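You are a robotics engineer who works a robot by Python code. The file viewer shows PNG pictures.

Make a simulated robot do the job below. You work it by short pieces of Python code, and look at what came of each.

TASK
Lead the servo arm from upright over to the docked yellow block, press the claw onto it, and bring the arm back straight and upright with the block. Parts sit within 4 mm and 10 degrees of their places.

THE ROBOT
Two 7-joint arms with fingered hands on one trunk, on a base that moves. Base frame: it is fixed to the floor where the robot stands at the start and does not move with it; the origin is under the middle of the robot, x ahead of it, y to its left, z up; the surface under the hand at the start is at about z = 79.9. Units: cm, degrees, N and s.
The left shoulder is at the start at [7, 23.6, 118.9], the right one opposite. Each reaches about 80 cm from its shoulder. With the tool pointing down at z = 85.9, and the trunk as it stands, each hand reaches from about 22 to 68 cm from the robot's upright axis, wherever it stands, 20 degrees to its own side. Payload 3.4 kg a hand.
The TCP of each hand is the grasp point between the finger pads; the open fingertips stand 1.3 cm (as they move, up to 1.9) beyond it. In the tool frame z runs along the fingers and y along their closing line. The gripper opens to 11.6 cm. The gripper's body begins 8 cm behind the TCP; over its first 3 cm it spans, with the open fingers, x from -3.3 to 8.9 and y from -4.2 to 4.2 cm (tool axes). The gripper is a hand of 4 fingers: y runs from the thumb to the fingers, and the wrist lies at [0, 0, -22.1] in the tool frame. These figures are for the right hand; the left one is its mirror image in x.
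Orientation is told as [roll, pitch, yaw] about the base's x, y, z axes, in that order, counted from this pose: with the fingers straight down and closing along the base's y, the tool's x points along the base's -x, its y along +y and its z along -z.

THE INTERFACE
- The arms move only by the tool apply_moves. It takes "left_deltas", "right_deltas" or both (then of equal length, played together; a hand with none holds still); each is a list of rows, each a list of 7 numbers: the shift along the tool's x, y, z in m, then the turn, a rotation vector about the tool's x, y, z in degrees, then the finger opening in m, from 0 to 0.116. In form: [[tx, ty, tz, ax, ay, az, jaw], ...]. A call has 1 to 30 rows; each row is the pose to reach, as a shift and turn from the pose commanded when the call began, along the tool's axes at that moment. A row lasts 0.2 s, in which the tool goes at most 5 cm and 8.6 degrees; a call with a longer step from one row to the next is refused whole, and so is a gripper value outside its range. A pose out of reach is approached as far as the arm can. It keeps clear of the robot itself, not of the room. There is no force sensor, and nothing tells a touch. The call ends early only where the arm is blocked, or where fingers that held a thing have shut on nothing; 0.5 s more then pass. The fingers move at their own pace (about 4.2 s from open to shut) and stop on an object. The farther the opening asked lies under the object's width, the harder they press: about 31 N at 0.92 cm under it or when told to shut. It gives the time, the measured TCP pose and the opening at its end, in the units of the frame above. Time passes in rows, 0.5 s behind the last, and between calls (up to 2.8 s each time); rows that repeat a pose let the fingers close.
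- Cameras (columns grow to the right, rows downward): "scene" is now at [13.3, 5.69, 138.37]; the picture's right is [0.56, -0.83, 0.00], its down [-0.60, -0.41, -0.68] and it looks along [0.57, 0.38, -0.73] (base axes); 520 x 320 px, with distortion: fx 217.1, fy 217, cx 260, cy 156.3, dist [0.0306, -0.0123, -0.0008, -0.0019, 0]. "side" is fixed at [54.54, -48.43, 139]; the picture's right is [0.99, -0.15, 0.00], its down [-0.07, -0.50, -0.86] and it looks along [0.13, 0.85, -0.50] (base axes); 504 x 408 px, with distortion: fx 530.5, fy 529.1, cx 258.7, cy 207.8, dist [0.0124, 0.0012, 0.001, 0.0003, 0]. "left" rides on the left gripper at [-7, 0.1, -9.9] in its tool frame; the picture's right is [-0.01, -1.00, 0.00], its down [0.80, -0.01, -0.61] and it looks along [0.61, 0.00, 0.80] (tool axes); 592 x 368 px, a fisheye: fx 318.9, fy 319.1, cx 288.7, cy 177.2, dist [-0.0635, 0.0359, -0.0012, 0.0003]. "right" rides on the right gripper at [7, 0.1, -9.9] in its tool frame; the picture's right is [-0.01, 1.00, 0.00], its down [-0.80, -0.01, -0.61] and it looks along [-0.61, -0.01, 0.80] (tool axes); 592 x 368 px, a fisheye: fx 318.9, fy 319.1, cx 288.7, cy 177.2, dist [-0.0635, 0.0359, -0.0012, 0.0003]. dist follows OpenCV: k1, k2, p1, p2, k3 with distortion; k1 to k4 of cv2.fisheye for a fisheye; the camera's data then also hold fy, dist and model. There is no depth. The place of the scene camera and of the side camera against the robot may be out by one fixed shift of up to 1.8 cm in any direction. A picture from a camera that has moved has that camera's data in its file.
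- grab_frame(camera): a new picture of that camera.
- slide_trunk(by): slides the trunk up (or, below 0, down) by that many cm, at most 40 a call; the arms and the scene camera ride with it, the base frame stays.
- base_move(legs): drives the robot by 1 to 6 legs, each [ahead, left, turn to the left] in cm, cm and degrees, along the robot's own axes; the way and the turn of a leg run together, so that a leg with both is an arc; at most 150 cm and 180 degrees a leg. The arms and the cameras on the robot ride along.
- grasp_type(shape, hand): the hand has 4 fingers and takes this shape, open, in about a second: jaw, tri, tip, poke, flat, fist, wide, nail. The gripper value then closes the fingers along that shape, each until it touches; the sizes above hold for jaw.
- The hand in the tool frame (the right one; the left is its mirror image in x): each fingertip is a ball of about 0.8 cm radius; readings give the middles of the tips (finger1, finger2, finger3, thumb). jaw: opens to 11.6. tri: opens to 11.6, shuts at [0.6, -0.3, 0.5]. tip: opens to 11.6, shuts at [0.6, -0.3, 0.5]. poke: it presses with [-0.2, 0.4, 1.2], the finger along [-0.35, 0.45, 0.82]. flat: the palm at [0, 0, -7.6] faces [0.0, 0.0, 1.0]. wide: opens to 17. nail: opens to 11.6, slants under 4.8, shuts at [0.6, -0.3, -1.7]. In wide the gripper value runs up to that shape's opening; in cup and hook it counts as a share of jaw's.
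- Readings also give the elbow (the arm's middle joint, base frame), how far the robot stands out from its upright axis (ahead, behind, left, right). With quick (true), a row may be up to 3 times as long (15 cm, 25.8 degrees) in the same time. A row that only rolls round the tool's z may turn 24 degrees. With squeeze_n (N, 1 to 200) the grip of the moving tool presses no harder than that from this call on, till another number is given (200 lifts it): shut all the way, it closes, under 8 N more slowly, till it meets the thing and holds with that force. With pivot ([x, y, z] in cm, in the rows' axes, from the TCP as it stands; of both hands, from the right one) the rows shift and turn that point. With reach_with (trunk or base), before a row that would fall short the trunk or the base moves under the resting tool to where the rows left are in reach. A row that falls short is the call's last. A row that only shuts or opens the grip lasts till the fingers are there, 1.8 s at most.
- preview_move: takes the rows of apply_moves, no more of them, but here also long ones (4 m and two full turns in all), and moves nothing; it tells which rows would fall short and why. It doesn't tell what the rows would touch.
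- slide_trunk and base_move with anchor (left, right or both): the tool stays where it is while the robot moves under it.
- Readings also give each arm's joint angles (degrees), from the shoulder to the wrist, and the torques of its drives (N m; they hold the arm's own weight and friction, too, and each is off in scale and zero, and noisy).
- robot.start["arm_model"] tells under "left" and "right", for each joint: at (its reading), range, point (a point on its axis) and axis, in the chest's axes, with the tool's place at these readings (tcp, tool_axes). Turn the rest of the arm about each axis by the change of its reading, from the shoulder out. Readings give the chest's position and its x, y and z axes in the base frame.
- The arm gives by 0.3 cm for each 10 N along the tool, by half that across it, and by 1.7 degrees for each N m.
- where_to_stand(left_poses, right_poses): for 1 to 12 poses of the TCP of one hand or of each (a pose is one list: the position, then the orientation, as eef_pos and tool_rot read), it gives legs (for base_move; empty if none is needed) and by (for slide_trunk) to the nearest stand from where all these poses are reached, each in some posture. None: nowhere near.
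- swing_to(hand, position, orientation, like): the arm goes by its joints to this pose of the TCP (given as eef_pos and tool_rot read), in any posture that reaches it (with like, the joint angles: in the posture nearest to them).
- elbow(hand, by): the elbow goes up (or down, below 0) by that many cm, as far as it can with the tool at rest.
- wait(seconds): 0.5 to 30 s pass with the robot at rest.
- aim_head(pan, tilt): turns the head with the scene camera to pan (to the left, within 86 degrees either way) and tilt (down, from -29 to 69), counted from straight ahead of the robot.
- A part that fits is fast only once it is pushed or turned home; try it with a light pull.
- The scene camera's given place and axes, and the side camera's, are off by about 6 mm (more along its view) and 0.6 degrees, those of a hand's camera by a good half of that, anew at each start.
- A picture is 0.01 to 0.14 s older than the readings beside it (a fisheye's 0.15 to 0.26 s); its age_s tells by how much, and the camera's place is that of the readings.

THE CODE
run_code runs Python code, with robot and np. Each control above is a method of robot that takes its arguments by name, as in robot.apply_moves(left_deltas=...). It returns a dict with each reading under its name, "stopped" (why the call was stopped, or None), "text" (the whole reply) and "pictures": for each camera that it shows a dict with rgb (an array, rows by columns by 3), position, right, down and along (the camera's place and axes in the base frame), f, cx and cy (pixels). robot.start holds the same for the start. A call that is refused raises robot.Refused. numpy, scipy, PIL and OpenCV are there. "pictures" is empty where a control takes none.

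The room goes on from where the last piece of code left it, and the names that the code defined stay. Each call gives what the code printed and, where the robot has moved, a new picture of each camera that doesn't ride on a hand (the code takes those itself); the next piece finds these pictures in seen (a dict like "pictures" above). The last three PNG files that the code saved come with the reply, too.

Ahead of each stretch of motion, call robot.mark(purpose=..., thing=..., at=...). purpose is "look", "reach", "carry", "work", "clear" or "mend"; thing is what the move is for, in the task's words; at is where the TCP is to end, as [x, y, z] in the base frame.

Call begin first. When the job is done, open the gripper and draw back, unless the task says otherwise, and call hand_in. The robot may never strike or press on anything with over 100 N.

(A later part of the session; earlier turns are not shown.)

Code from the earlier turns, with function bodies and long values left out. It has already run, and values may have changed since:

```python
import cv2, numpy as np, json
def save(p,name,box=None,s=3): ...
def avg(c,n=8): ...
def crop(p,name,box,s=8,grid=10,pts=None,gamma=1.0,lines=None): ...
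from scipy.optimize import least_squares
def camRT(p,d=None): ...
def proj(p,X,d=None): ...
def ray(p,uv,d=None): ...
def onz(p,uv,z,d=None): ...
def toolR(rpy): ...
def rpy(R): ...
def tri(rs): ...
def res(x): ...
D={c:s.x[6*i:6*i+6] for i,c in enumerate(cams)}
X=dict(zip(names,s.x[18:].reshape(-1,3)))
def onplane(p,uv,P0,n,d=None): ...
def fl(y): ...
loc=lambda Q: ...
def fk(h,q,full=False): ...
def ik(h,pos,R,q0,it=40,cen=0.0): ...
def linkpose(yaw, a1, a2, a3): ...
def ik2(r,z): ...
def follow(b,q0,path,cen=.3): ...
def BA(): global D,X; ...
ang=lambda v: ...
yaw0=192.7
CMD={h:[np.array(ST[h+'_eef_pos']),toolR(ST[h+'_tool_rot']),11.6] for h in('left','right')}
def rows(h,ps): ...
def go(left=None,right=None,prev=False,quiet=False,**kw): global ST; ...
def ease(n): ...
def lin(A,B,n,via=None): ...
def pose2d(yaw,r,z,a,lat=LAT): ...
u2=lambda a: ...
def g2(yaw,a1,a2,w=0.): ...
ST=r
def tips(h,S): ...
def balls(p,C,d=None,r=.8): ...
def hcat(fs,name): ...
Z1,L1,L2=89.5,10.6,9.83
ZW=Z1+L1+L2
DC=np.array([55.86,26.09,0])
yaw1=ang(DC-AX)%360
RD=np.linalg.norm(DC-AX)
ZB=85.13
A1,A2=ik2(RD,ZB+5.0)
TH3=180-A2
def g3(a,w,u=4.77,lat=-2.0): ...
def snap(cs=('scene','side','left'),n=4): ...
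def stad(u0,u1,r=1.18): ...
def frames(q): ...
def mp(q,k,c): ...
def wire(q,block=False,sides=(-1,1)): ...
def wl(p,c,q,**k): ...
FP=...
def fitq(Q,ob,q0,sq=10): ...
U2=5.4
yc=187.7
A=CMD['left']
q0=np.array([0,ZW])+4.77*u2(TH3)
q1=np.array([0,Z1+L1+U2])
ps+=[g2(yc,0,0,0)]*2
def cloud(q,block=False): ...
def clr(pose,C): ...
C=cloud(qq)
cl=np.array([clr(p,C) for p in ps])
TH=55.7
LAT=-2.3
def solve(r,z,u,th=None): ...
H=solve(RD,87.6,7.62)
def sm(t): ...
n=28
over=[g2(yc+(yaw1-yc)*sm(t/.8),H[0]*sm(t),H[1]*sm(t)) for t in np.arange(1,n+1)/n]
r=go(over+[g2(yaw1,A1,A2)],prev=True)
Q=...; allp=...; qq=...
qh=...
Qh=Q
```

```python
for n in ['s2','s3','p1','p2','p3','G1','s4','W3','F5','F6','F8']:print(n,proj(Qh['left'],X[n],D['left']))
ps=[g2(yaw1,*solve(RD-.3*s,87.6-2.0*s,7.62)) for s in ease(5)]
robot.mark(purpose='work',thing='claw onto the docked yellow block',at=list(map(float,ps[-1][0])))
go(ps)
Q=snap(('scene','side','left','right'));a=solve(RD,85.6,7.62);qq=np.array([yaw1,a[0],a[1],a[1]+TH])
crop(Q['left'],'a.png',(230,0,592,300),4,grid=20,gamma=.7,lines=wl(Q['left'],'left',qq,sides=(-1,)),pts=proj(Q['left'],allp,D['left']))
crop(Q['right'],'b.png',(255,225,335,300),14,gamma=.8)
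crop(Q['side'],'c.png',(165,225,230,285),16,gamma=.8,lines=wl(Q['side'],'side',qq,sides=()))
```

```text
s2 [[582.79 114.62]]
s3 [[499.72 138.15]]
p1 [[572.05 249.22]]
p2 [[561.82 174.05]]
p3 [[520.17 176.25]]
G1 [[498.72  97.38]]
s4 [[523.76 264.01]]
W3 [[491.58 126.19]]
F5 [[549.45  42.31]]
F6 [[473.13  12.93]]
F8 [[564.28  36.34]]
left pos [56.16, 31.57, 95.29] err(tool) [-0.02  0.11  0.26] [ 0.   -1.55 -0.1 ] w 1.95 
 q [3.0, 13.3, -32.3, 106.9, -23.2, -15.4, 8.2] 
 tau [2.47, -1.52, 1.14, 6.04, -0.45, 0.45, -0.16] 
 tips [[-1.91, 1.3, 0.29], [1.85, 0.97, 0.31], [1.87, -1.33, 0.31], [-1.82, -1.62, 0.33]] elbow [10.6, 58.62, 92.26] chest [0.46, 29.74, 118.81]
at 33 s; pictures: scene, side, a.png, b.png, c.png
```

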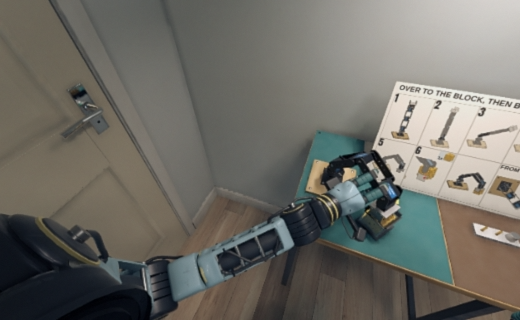

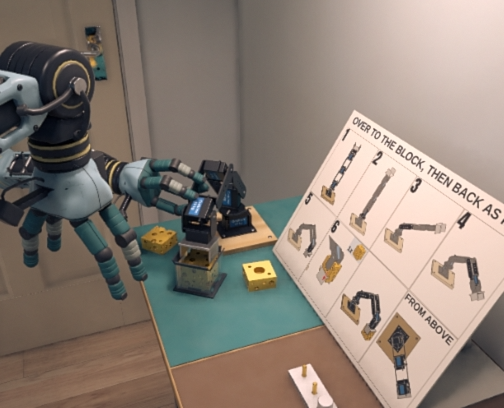

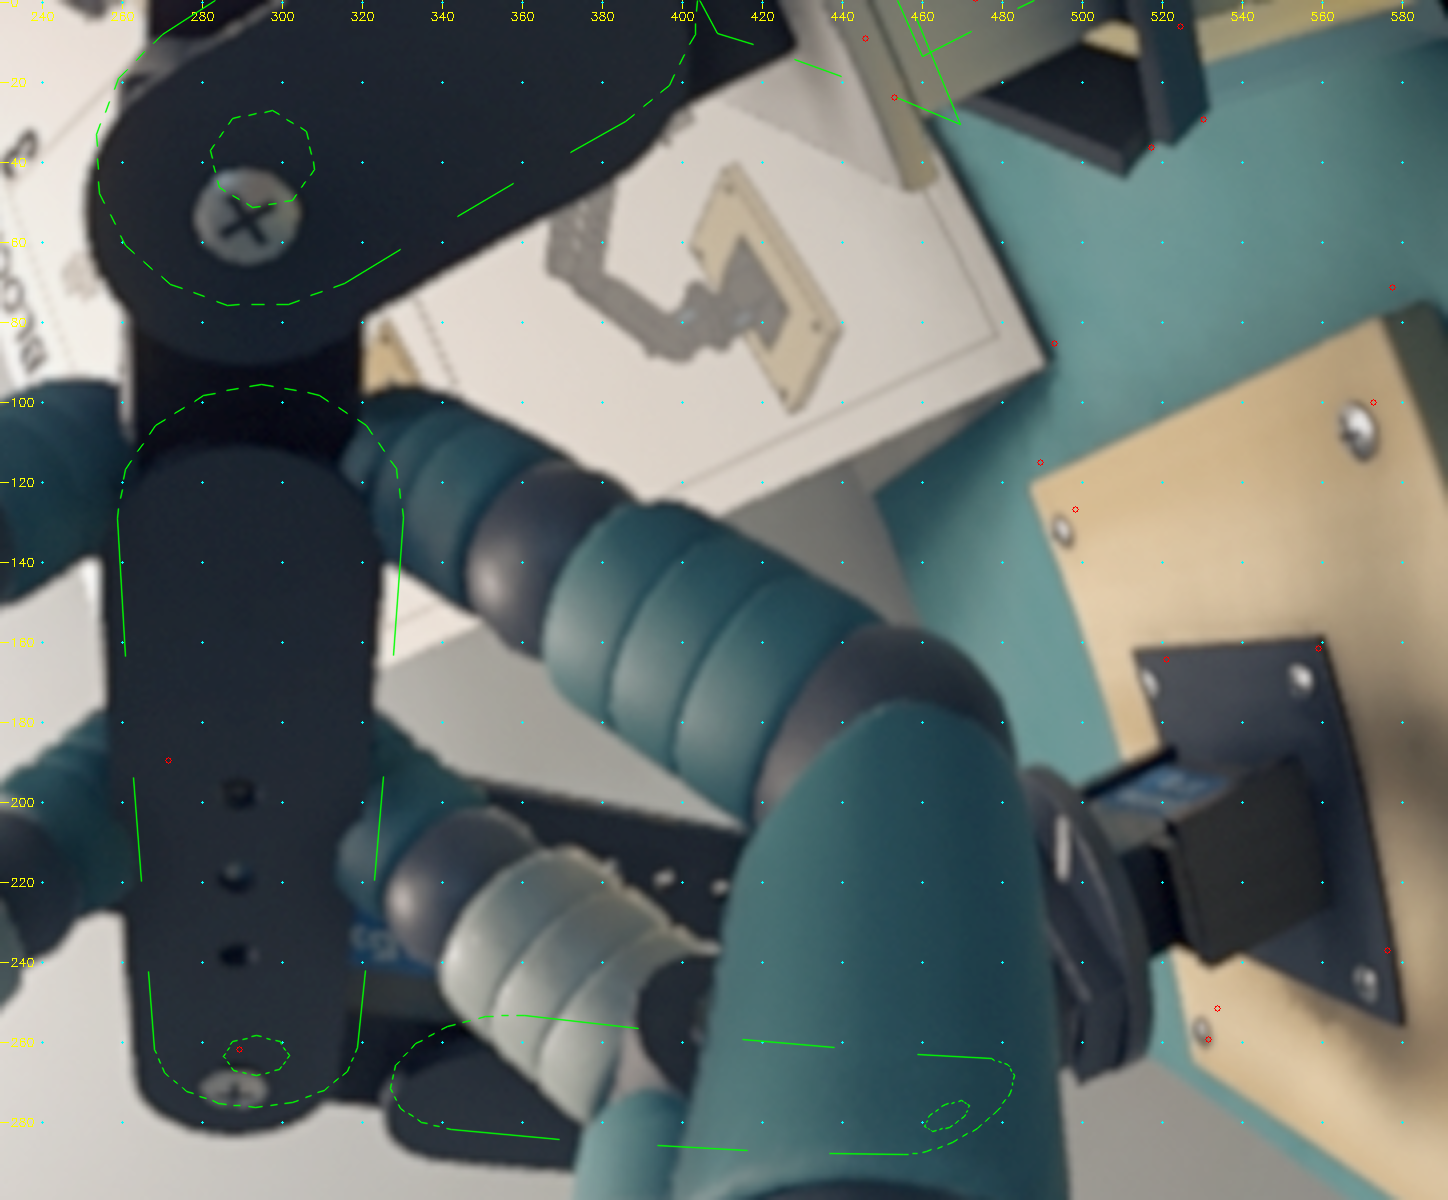

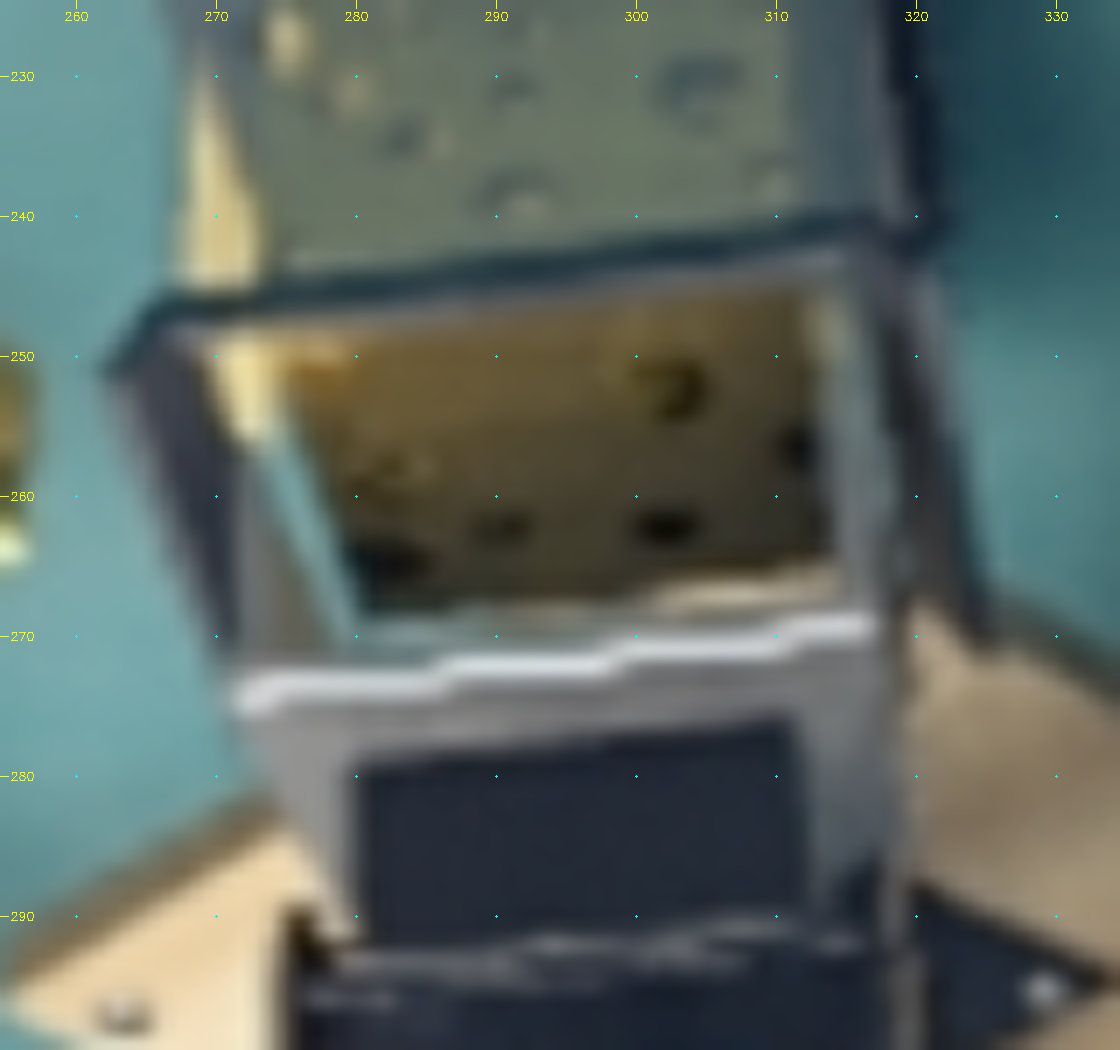

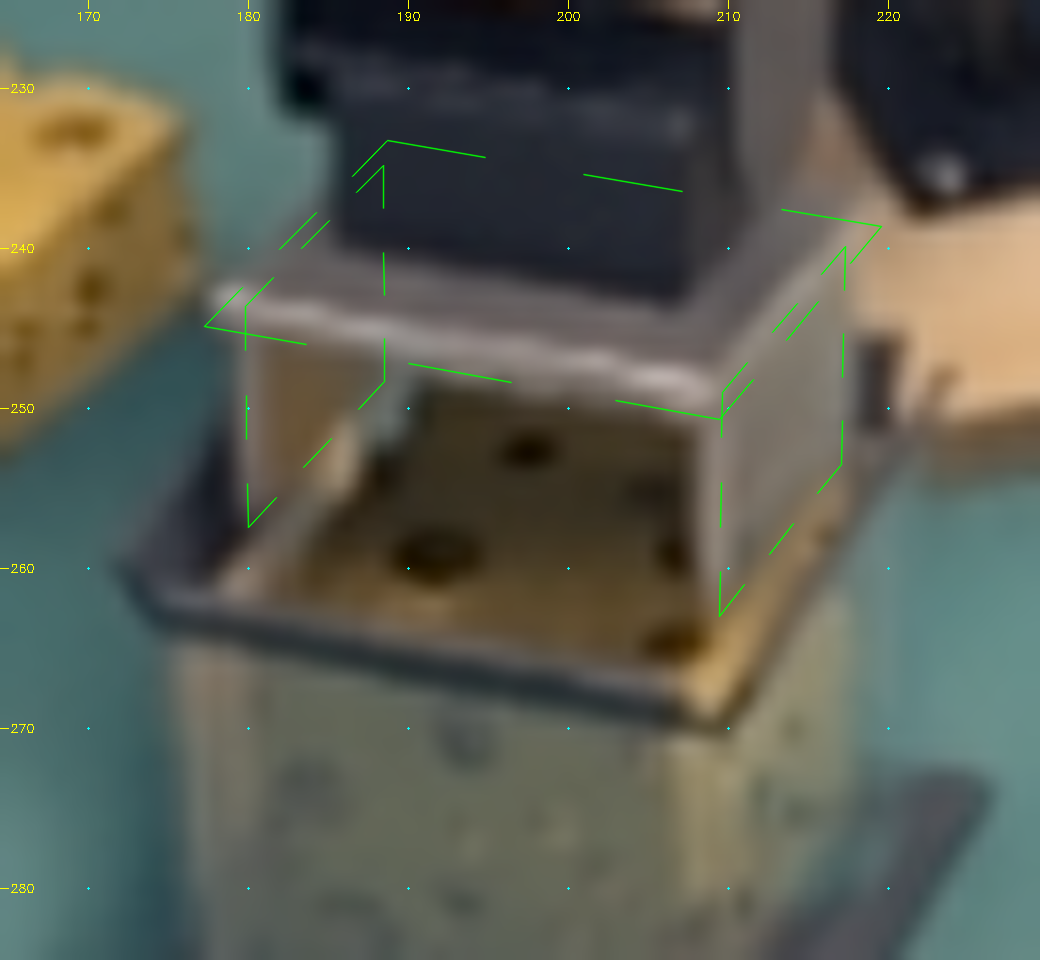

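```python
def fitq(Q,ob,q0,sq=10,show=True):
    cs=list(ob)
    def res(x):
        q=x[:4];r=list((q-q0)/sq)
        for i,c in enumerate(cs):
            e=x[4+6*i:10+6*i];r+=list(e/({'left':[.2]*3+[.5]*3,'side':[.04]*3+[.01]*3}.get(c,[.13]*3+[.12]*3)))
            for n,uv in ob[c].items():
                Y=mp(q,*FP[n]) if n in FP else X[n]
                r+=list((proj(Q[c],Y,D[c]+e)[0]-uv)/(1.5 if c=='left' else .5))
        return np.array(r)
    s=least_squares(res,np.r_[q0,np.zeros(6*len(cs))],loss='soft_l1');q=s.x[:4]
    print('q',q,'+-',np.sqrt(np.diag(np.linalg.inv(s.jac.T@s.jac)))[:4],'cost',round(s.cost,1),s.x[4:].reshape(-1,6))
    global EE;EE={c:D[c]+s.x[4+6*i:10+6*i] for i,c in enumerate(cs)}
    if show:
        for c in cs:print(c,{n:tuple(map(float,(proj(Q[c],mp(q,*FP[n]) if n in FP else X[n],EE[c])[0]-uv).round(1))) for n,uv in ob[c].items()})
    return q
f1,l1=fl(yaw1)
dk=lambda Y:np.array([(Y-DC)@f1,(Y-DC)@l1,Y[2]])
qh=fitq(Q,{'left':dict(j3L=(291.2,53.7),j2L=(288,271.7),pLf=(464,44),s2=(568.7,107.3),s3=(495.3,132),p2=(554.3,169),p1=(571,245),p3=(516.7,170),G1=(491.5,89.5),s4=(530,257),W3=(487,121),W2=(574,79),F5=(510.5,43.5),F8=(521,36)),
'side':dict(tRb=(209.2,262),tLb=(179.6,256.8)),
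'right':dict(tLb=(313.4,250.3),tRb=(272.5,256.3),s3=(263.3,297),p1=(329.1,295.2),F3=(262,251.3))},qq)
print(qq,dk(mp(qh,3,[7.62,0,0])))
for uv in [(274.5,252),(279.7,268.3),(311.8,245)]:print(dk(onz(Q['right'],uv,ZB,EE['right'])))
for n in ['K1','K2','K3','K4']+['F%d'%i for i in range(1,9)]:print(n,dk(X[n]))
```

```text
q [244.86  39.62 117.32 171.9 ] +- [0.18 0.36 0.41 0.75] cost 11.9 [[ 0.24 -0.11 -0.18  0.55  0.04 -0.5 ]
 [ 0.02  0.01  0.   -0.    0.   -0.  ]
 [ 0.08 -0.14 -0.05  0.03  0.08 -0.  ]]
left {'j3L': (-0.5, 0.5), 'j2L': (-1.4, -1.4), 'pLf': (0.4, -0.3), 's2': (-0.4, -0.6), 's3': (-0.0, 0.5), 'p2': (0.6, -1.1), 'p1': (0.6, -1.6), 'p3': (0.9, 0.3), 'G1': (-1.1, 1.7), 's4': (0.1, 0.2), 'W3': (-0.2, -0.4), 'W2': (-0.8, -0.8), 'F5': (0.4, 0.4), 'F8': (2.3, 1.3)}
side {'tRb': (0.1, 0.3), 'tLb': (0.3, -0.0)}
right {'tLb': (1.4, 0.6), 'tRb': (-0.2, -0.4), 's3': (-0.0, 0.1), 'p1': (0.4, 0.1), 'F3': (-0.4, -0.5)}
[245.05  40.59 116.58 172.28] [-0.14 -0.05 85.61]
[ 1.48  2.36 85.13]
[-2.09  2.41 85.13]
[ 1.97 -2.42 85.13]
K1 [ 2.5  -2.5  85.12]
K2 [ 2.52  2.53 85.14]
K3 [-2.52  2.5  85.13]
K4 [-2.57 -2.59 85.13]
F1 [ 3.41 -2.85 85.97]
F2 [ 3.42  2.86 85.98]
F3 [ 2.95  3.63 85.96]
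F4 [-2.88  3.73 85.98]
F5 [-3.42 -2.92 85.98]
F6 [-3.38  2.87 85.97]
F7 [ 2.95 -3.63 86.  ]
F8 [-2.98 -3.7  85.95]
at 33 s; pictures: none, as the robot has not moved
```

```python
RC=RD-.17
ps=[g2(yaw1+.1,*solve(RC,z,7.62)) for z in np.linspace(85.6,82.0,11)[1:]]
robot.mark(purpose='work',thing='claw onto the docked yellow block',at=list(map(float,ps[-1][0])))
go(ps)
Q=snap(('scene','side','left','right'));qq=np.array([yaw1,A1,A2,180])
D0=dict(D);D['left']=EE['left']
crop(Q['left'],'a.png',(230,0,592,300),4,grid=20,gamma=.7,lines=wl(Q['left'],'left',qq,sides=(-1,)),pts=proj(Q['left'],allp,D['left']))
crop(Q['right'],'b.png',(255,200,335,290),13,gamma=.8,lines=wl(Q['right'],'right',qq,sides=()))
crop(Q['side'],'c.png',(165,225,230,305),15,gamma=.8,lines=wl(Q['side'],'side',qq,sides=(1,)))
```

```text
left pos [55.59, 30.35, 92.87] err(tool) [0.56 0.4  0.24] [-0.39 -1.09 -0.19] w 2.03 
 q [0.5, 8.6, -31.4, 101.9, -32.4, -10.2, 3.8] 
 tau [-3.52, -0.05, -7.01, -1.73, 0.31, -0.87, -0.37] 
 tips [[-1.86, 1.42, 0.43], [1.85, 0.97, 0.31], [1.9, -1.17, 0.33], [-1.88, -1.51, 0.22]] elbow [9.73, 56.11, 91.53] chest [0.33, 29.96, 119.0]
at 36 s; pictures: scene, side, a.png, b.png, c.png
```

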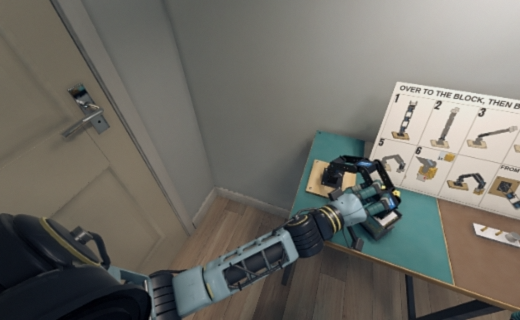

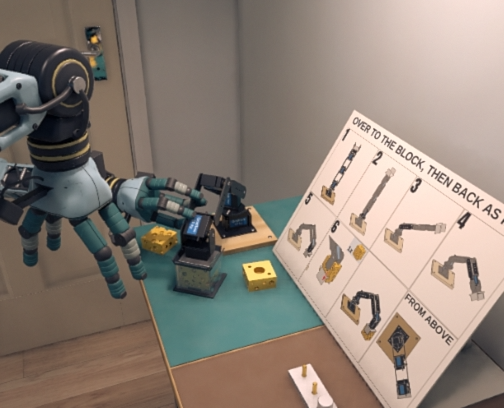

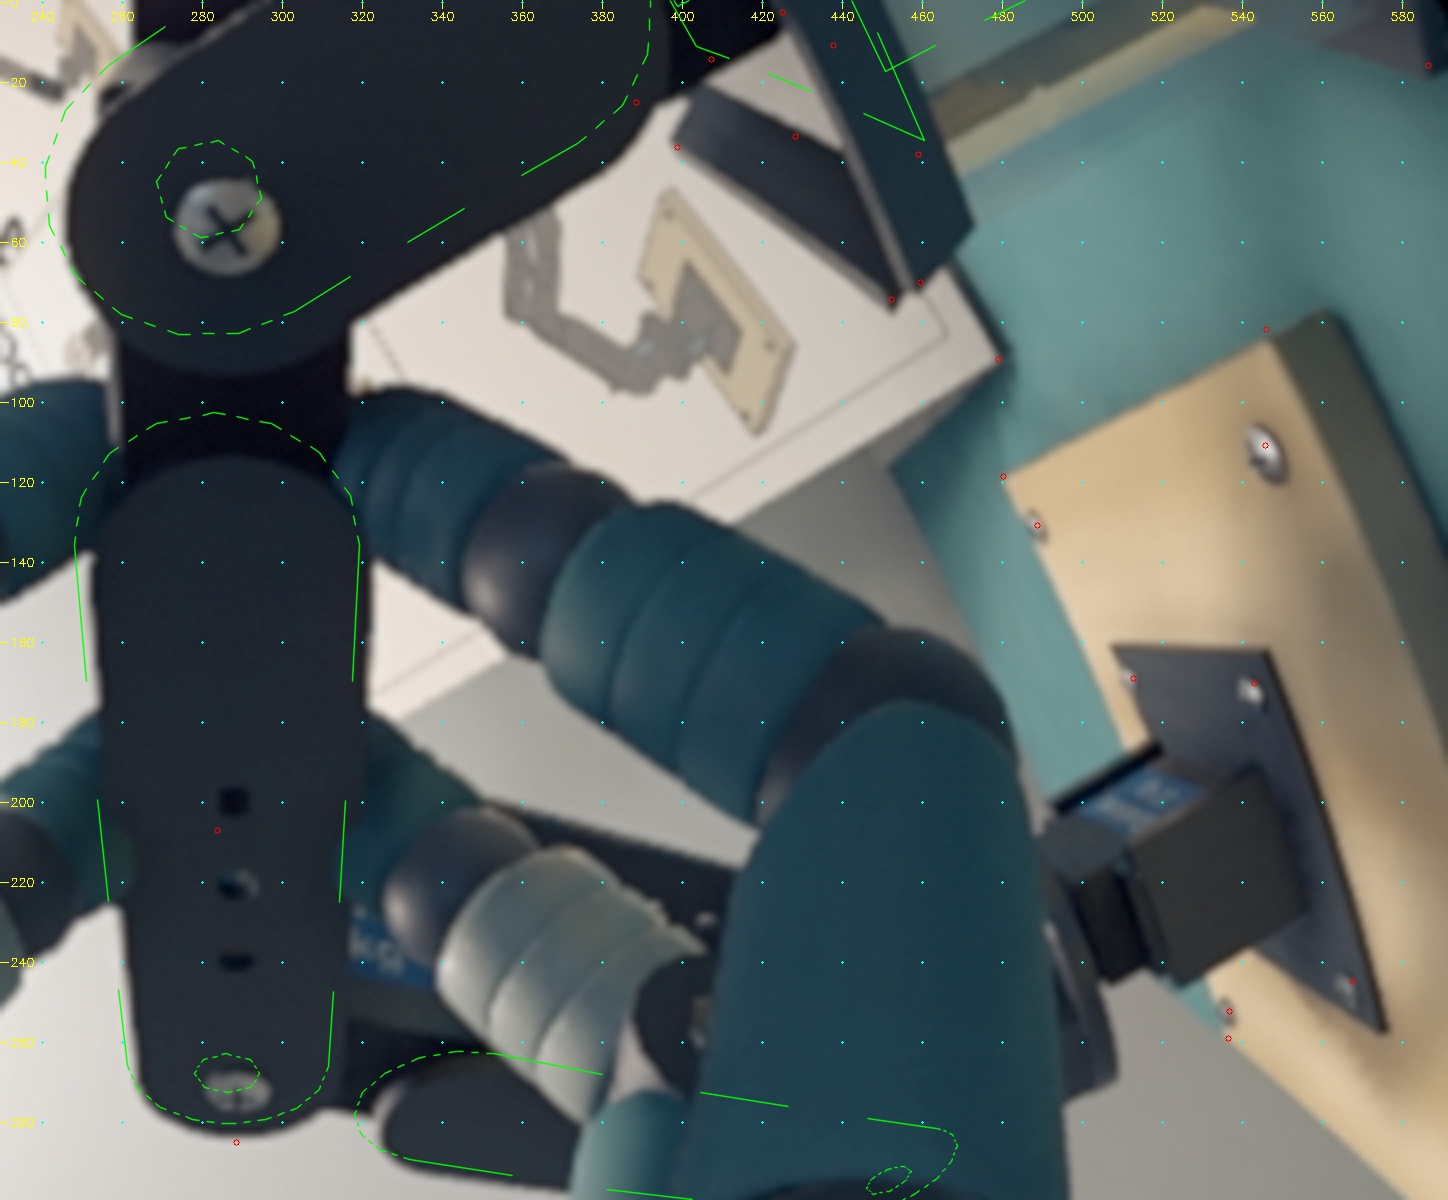

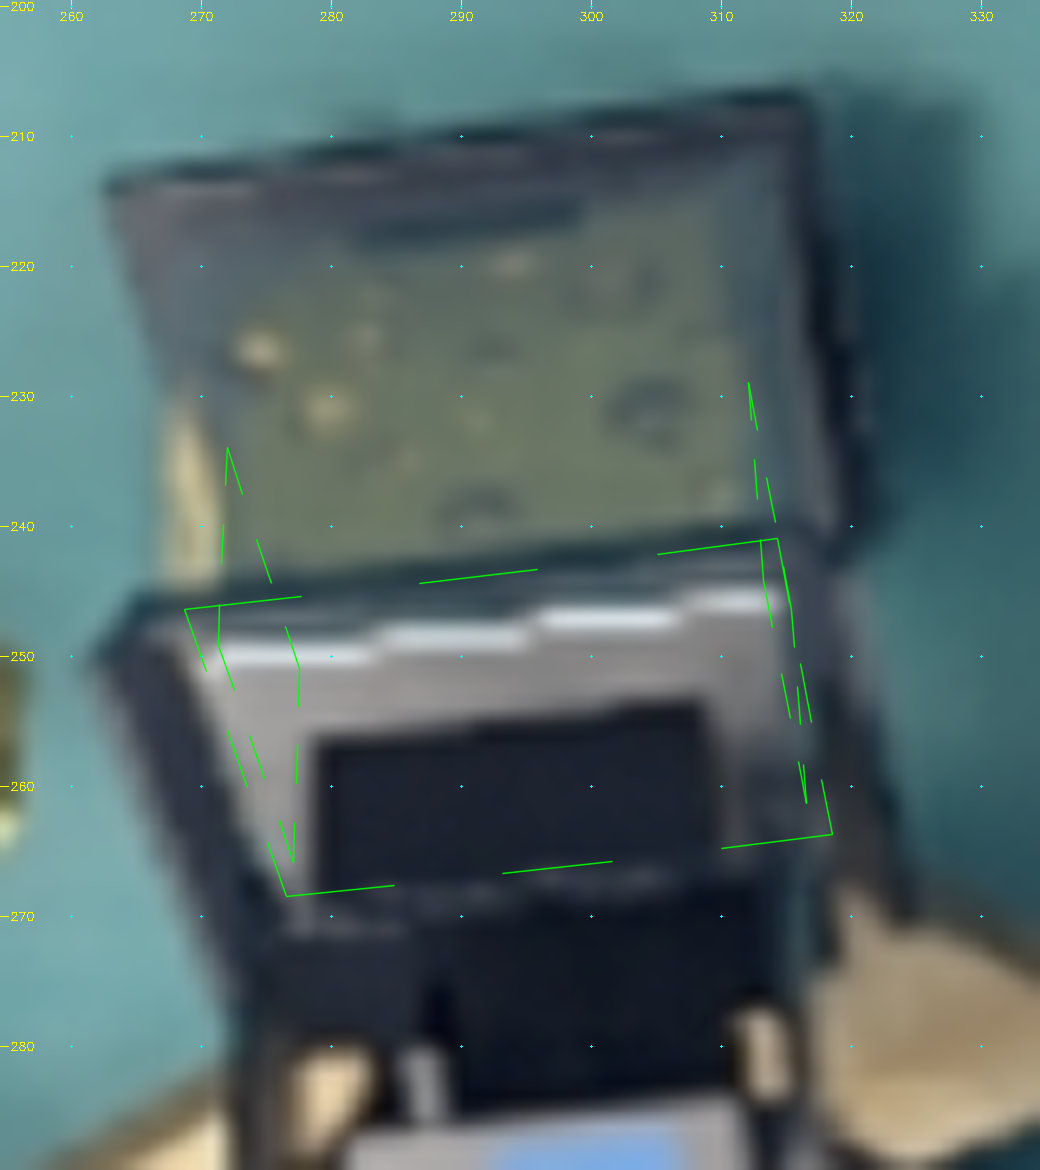

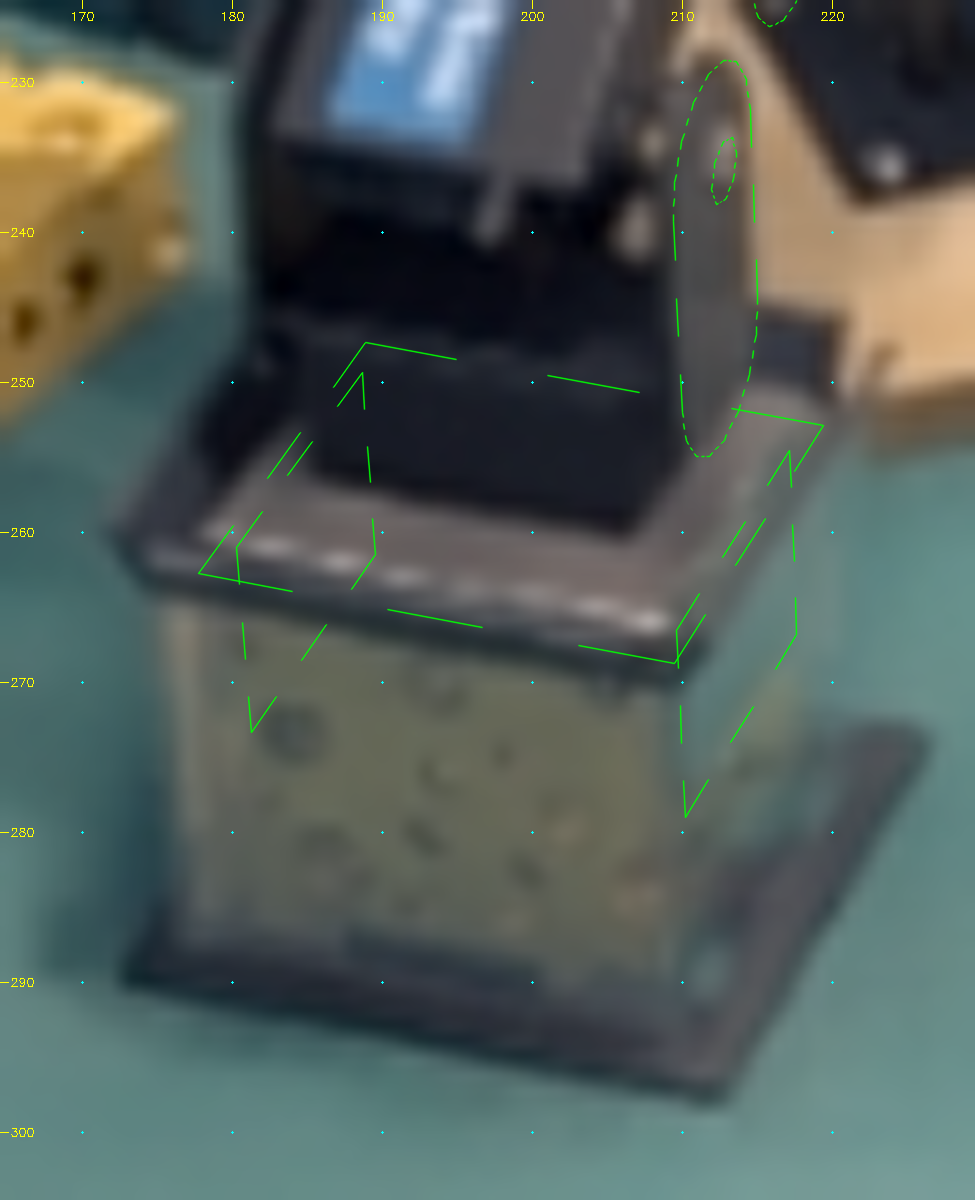

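```python
FP.update(eRb=(3,[4.72,-2.38,2.75]),eLb=(3,[4.72,-2.38,-2.75]))
qp=fitq(Q,{'left':dict(j3L=(286.3,56.3),j2L=(288.7,272.5),s2=(545.7,112.7),s3=(488.7,131),p2=(542,172.3),p1=(566,246.3),p3=(511.5,169),G1=(480,89),s4=(535.7,252.5),W3=(480.5,119),W2=(546.5,84.5),F5=(452.5,77),F6=(397,35.5)),
'side':dict(j3R=(212.8,235),eRb=(209.3,266.2),eLb=(178.5,260.3)),
'right':dict(eLb=(314.3,245.6),eRb=(270.3,250.5),F3=(261.3,250.5),D2=(262.3,213.7),D1=(316.7,206.5))},qq)
print(dk(mp(qp,3,[5,0,0])),dk(mp(qp,3,[7.62,0,0])))
def wrench(S,tau0):
    T,R,pts,axs=fk('left',S['left_joint angles'],True);J=np.r_[np.cross(axs,T-pts).T/100,axs.T]
    dt=np.array(S['left_joint torques'])-tau0;w=np.array([1,1,1,1,4,4,6.])
    return np.linalg.lstsq(J.T*w[:,None],dt*w,rcond=None)[0]
print(wrench(ST,np.array([2.47,-1.52,1.14,6.04,-.45,.45,-.16])))
Qp=Q
crop(Q['left'],'a.png',(390,0,592,100),7,gamma=.6,lines=wl(Q['left'],'left',qp,sides=(),block=True))
```

```text
q [244.79  53.18 125.47 181.75] +- [0.14 0.28 0.45 1.79] cost 5.8 [[-0.03 -0.12 -0.03 -0.27  0.1  -0.03]
 [ 0.    0.    0.   -0.    0.   -0.  ]
 [ 0.02 -0.11  0.01  0.05  0.03  0.01]]
left {'j3L': (-0.1, 0.2), 'j2L': (-3.7, -0.7), 's2': (-0.0, -0.1), 's3': (-0.1, 0.2), 'p2': (0.5, -0.8), 'p1': (0.7, -0.6), 'p3': (1.0, 0.5), 'G1': (-1.0, 0.7), 's4': (0.3, 0.1), 'W3': (-0.5, -0.1), 'W2': (-0.4, -0.7), 'F5': (0.3, -0.0), 'F6': (2.0, 2.1)}
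side {'j3R': (0.0, 0.0), 'eRb': (-0.2, -0.0), 'eLb': (0.2, 0.0)}
right {'eLb': (0.0, -0.1), 'eRb': (0.1, 0.0), 'F3': (-0.5, -0.1), 'D2': (0.2, -0.0), 'D1': (0.1, 0.1)}
[-0.37 -0.07 85.15] [-0.45 -0.07 82.53]
[  5.36 -11.51 -11.03   1.47   2.36  -2.45]
at 36 s; pictures: a.png
```

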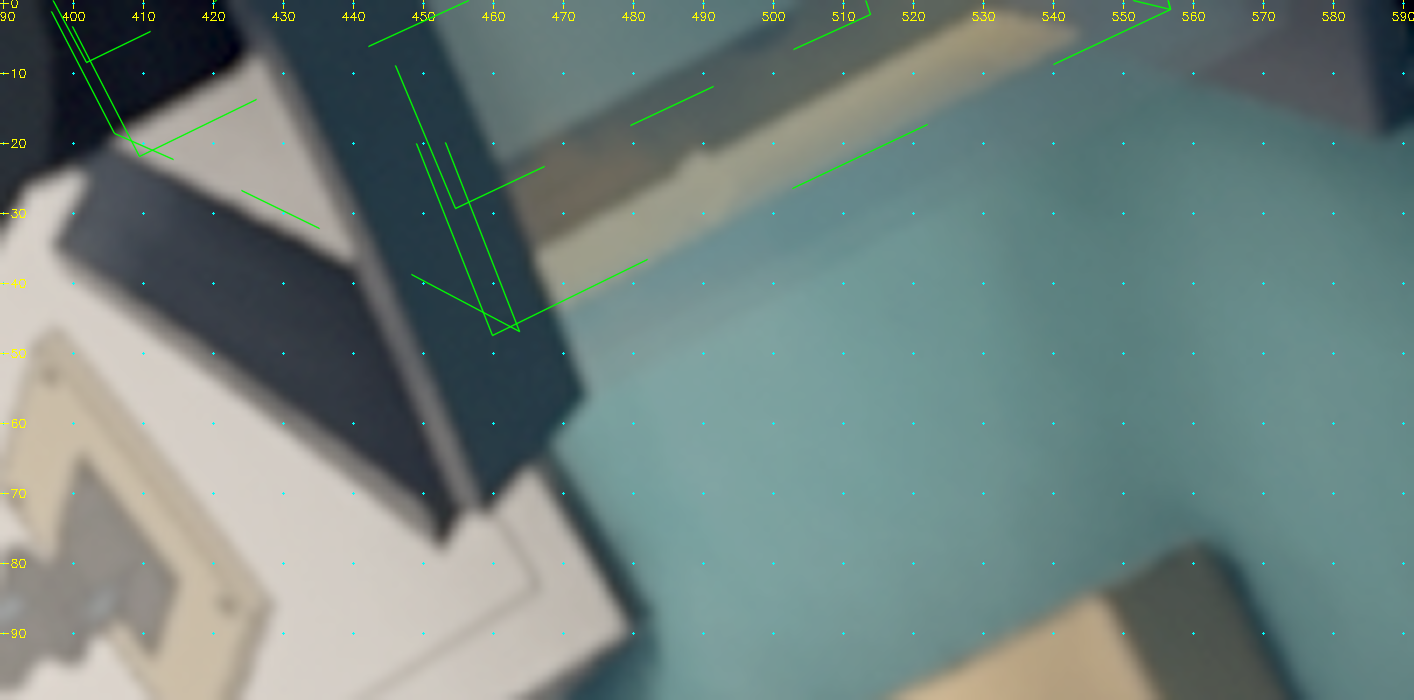

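```python
def lift(h):
    d=max(4.7-h,0);u=9.8-d/2
    return solve(RC,ZB+5-u+h,u)
for h in range(0,8):a=lift(h);print(h,a,a[1]+TH,[dk(mp([yaw1,a[0],a[1],a[1]+TH],3,[9.8,s*2.5,0]))[[0,2]] for s in(-1,1)])
ps=[g2(yaw1+.1,*lift(h)) for h in (-.2,.2,.6,1.1,1.6)]
robot.mark(purpose='carry',thing='servo arm with the yellow block',at=list(map(float,ps[-1][0])))
go(ps)
Q=snap(('scene','side','left','right'));a=lift(1.6);qq=np.array([yaw1,a[0],a[1],a[1]+TH])
crop(Q['left'],'a.png',(230,0,592,300),4,grid=20,gamma=.7,lines=wl(Q['left'],'left',qq,sides=(-1,),block=True),pts=proj(Q['left'],allp,D['left']))
crop(Q['right'],'b.png',(255,200,335,290),13,gamma=.8)
crop(Q['side'],'c.png',(165,225,230,305),15,gamma=.8)
```

```text
0 [ 53.84 124.91] 180.6081281015779 [array([ 2.3, 80.3]), array([-2.69, 80.36])]
1 [ 49.21 122.61] 178.31228752329946 [array([ 2.38, 81.4 ]), array([-2.61, 81.26])]
2 [ 44.57 120.19] 175.89265932545345 [array([ 2.42, 82.51]), array([-2.57, 82.15])]
3 [ 39.89 117.66] 173.35827284867582 [array([ 2.41, 83.62]), array([-2.55, 83.05])]
4 [ 35.19 115.02] 170.7174315454908 [array([ 2.35, 84.74]), array([-2.58, 83.93])]
5 [ 30.55 112.21] 167.91247454832188 [array([ 2.27, 85.85]), array([-2.61, 84.81])]
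6 [ 26.24 109.12] 164.82012434273696 [array([ 2.24, 86.98]), array([-2.58, 85.68])]
7 [ 22.12 105.89] 161.59099047989207 [array([ 2.2 , 88.12]), array([-2.54, 86.54])]
left pos [55.72, 30.53, 93.58] err(tool) [-0.6  -0.14  0.28] [-0.01 -1.66  0.14] w 2.07 
 q [1.1, 10.8, -32.0, 104.5, -27.9, -12.8, 5.9] 
 tau [6.8, -2.14, 8.27, 12.02, -0.97, 0.95, -0.04] 
 tips [[-1.88, 1.31, 0.35], [1.87, 0.86, 0.24], [1.9, -1.17, 0.33], [-1.91, -1.59, 0.17]] elbow [9.88, 57.16, 91.59] chest [0.51, 29.44, 118.91]
at 37 s; pictures: scene, side, a.png, b.png, c.png
```

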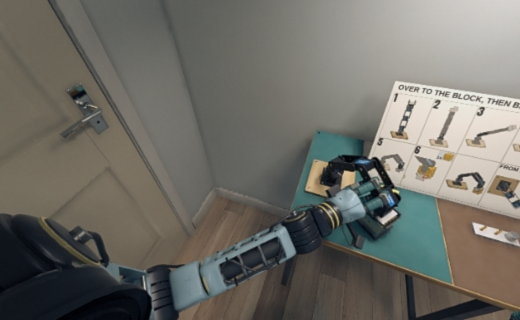

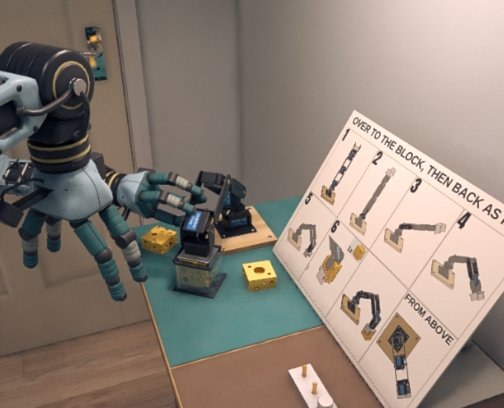

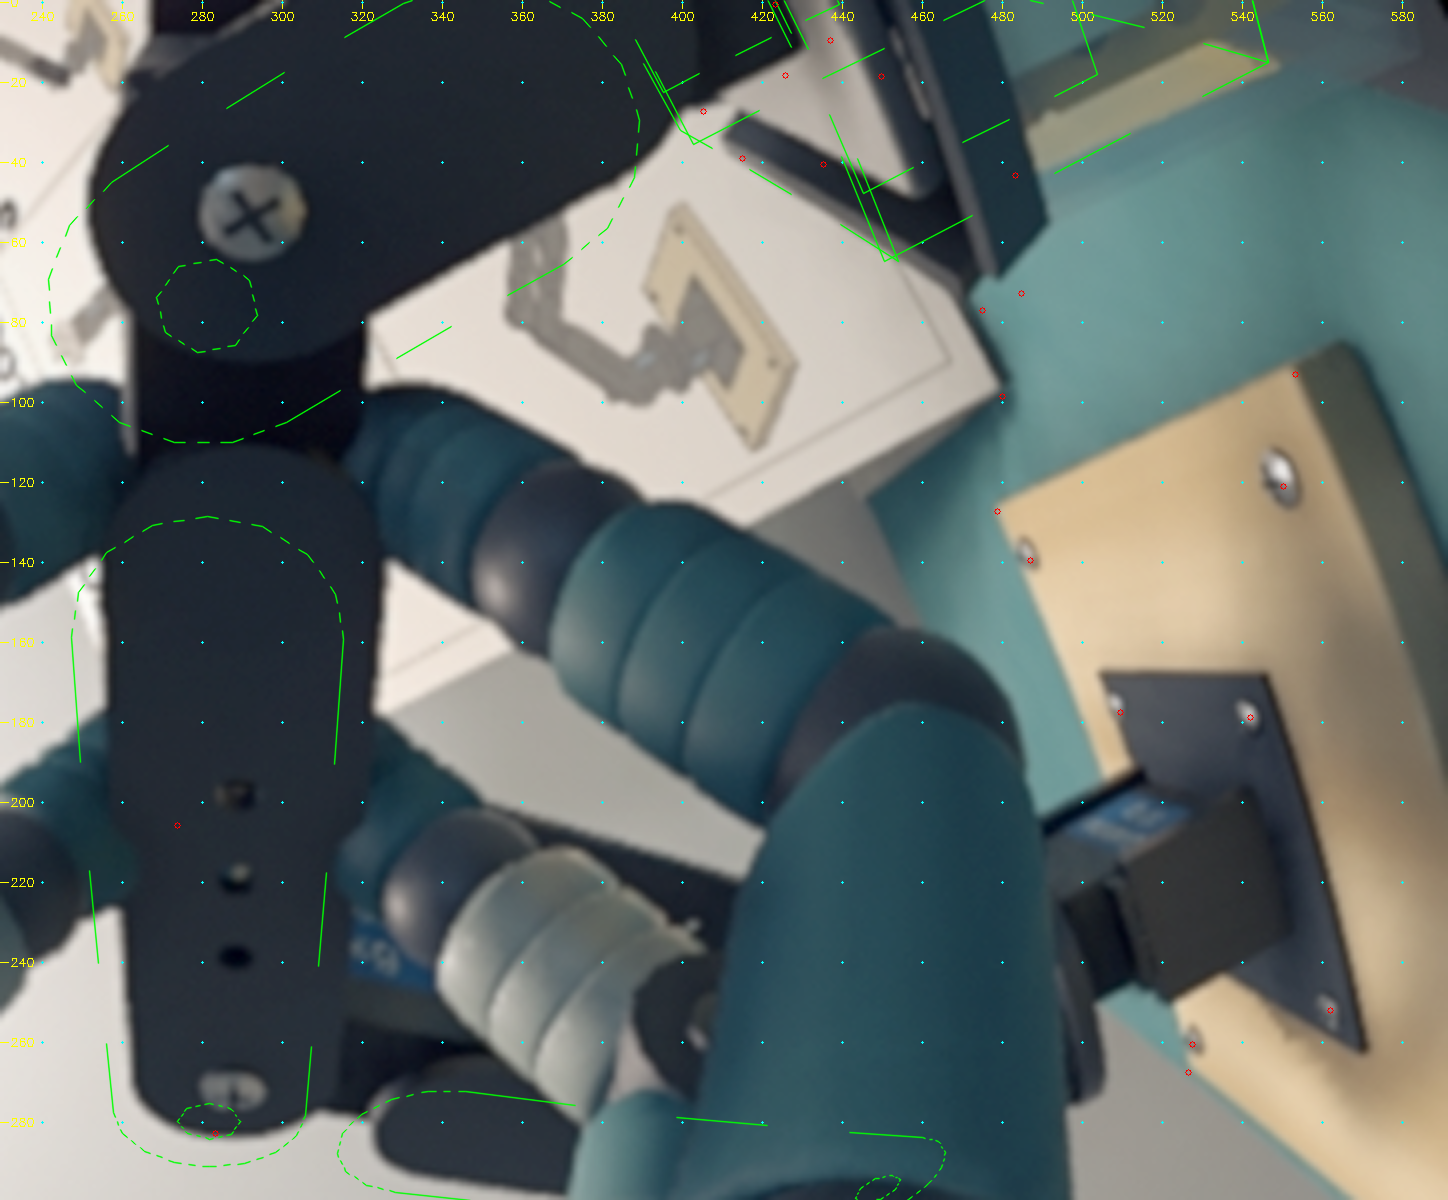

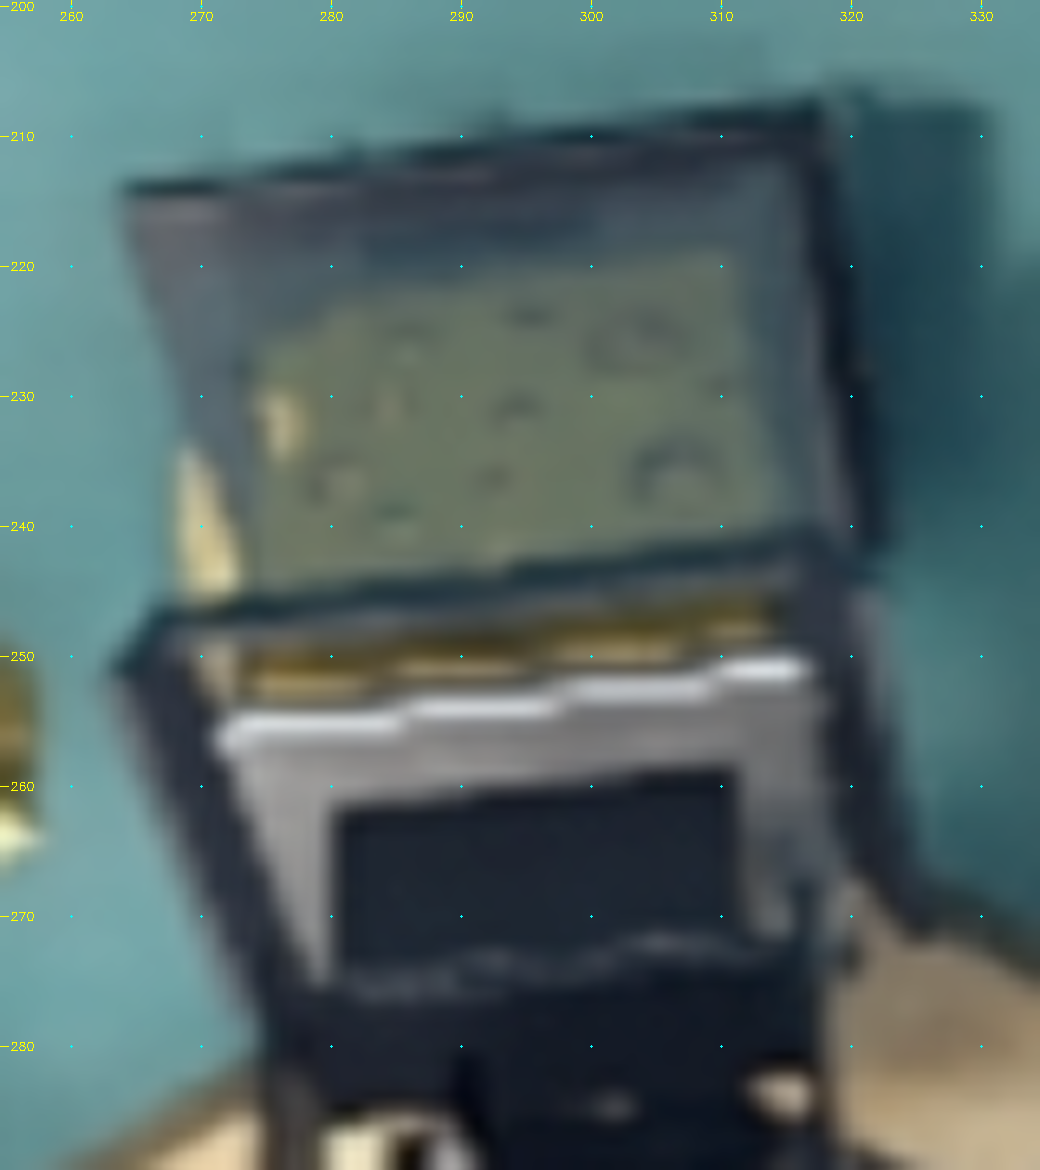

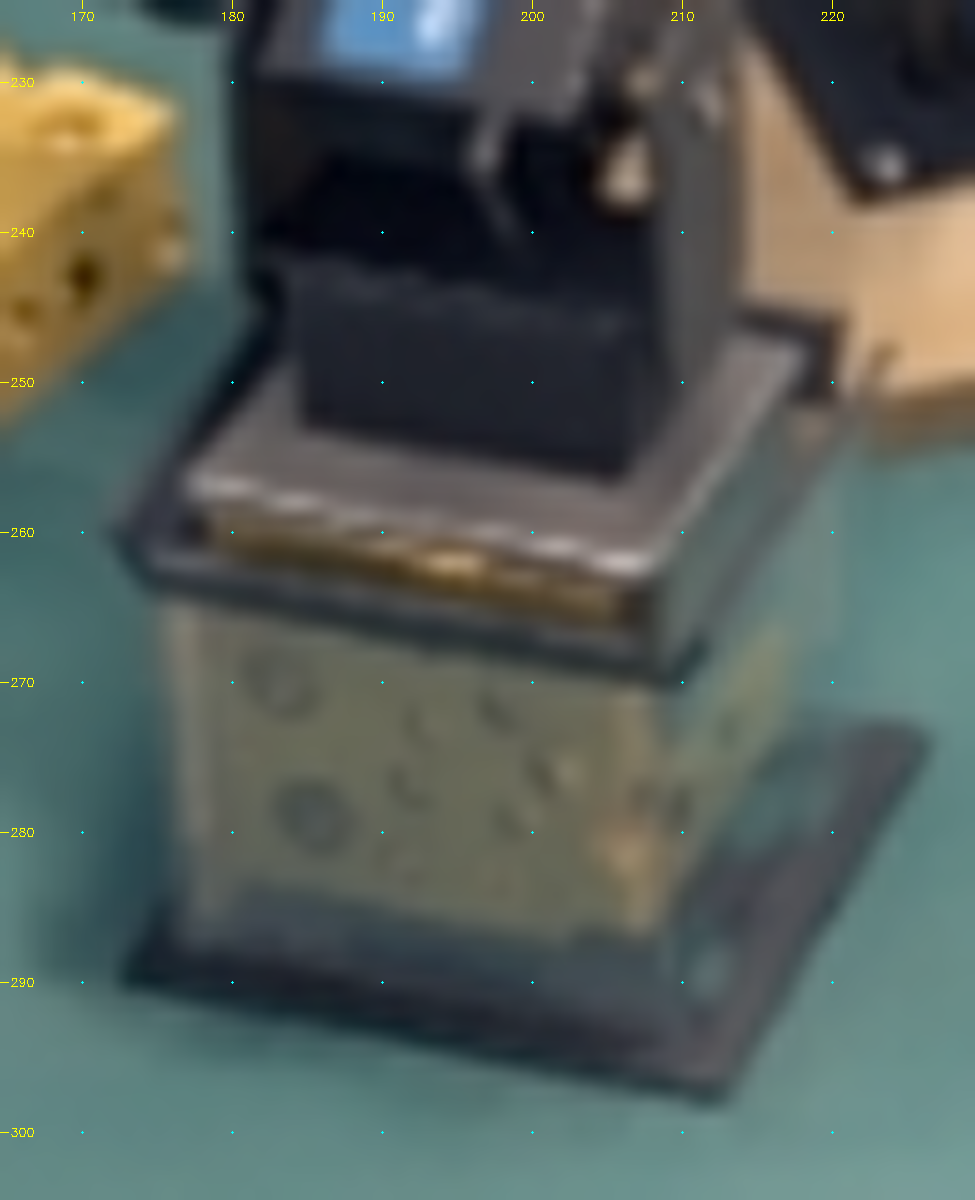

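```python
hs=(2.3,3.1,4.0,4.9,5.9,6.9,8.0)
ps=[g2(yaw1+.35,*lift(h)) for h in hs];B=lift(8.0)
n=23
for t in np.arange(1,n+1)/n:
    s=.8*t+(3-2*.8-.35)*t*t+(.8+.35-2)*t**3
    a2=B[1]*(1-s);a1=B[0]*(1-s)**3.0
    ty=np.clip(t/.92,0,1);y=yaw1+.35+(yaw0-.5-yaw1-.35)*(.15*ty+.85*(3*ty*ty-2*ty**3))
    ps.append(g2(y,a1,a2))
    if t<.2:print(y,a1,a2,mp([y,a1,a2,a2+TH],3,[9.8,2.5,0]))
r=go(ps,prev=True)
if r['text'].startswith('every'):
    robot.mark(purpose='carry',thing='servo arm with the yellow block, back upright',at=list(map(float,ps[-1][0])))
    go(ps)
    Q=snap();qq=np.array([yaw0,0,0,TH]);DL1=D['left'];D['left']=D0['left']
    crop(Q['left'],'a.png',(150,0,592,368),3,grid=20,gamma=.7,lines=wl(Q['left'],'left',qq,sides=(-1,),block=True),pts=proj(Q['left'],allp,D['left']))
    crop(Q['side'],'b.png',(160,20,280,230),7,gamma=.7,lines=wl(Q['side'],'side',qq,sides=(1,),block=True))
```

```text
244.72474392565925 16.28432327244856 98.7883268310079 [56.65 27.99 88.25]
243.50559328104782 14.3272677673596 94.66080294984714 [56.18 27.73 89.22]
241.79506733969217 12.400747766440707 90.21214641630284 [55.57 27.56 90.3 ]
239.65043594969765 10.551830563469418 85.48534349093028 [54.86 27.49 91.49]
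every row is in reach
left fingertips at the last pose, as now bent (base frame): [[63.8, 43.5, 107.4], [63.4, 43.4, 103.6], [61.3, 42.9, 103.6], [60.9, 42.9, 107.4]]
left pos [62.32, 43.01, 105.7] err(tool) [-0.2  -0.2   0.45] [-0.2  -1.64  0.96] w 2.1 
 q [87.9, 40.0, -116.6, 57.3, 27.9, 66.4, 151.6] 
 tau [9.57, 4.86, 4.37, -3.83, 0.21, -0.41, 0.42] 
 tips [[-1.87, 1.08, 0.19], [1.87, 0.77, 0.23], [1.9, -1.17, 0.33], [-1.67, -1.75, 0.27]] elbow [29.59, 69.21, 116.83] chest [0.29, 29.66, 118.98]
at 43 s; pictures: scene, side, a.png, b.png
```

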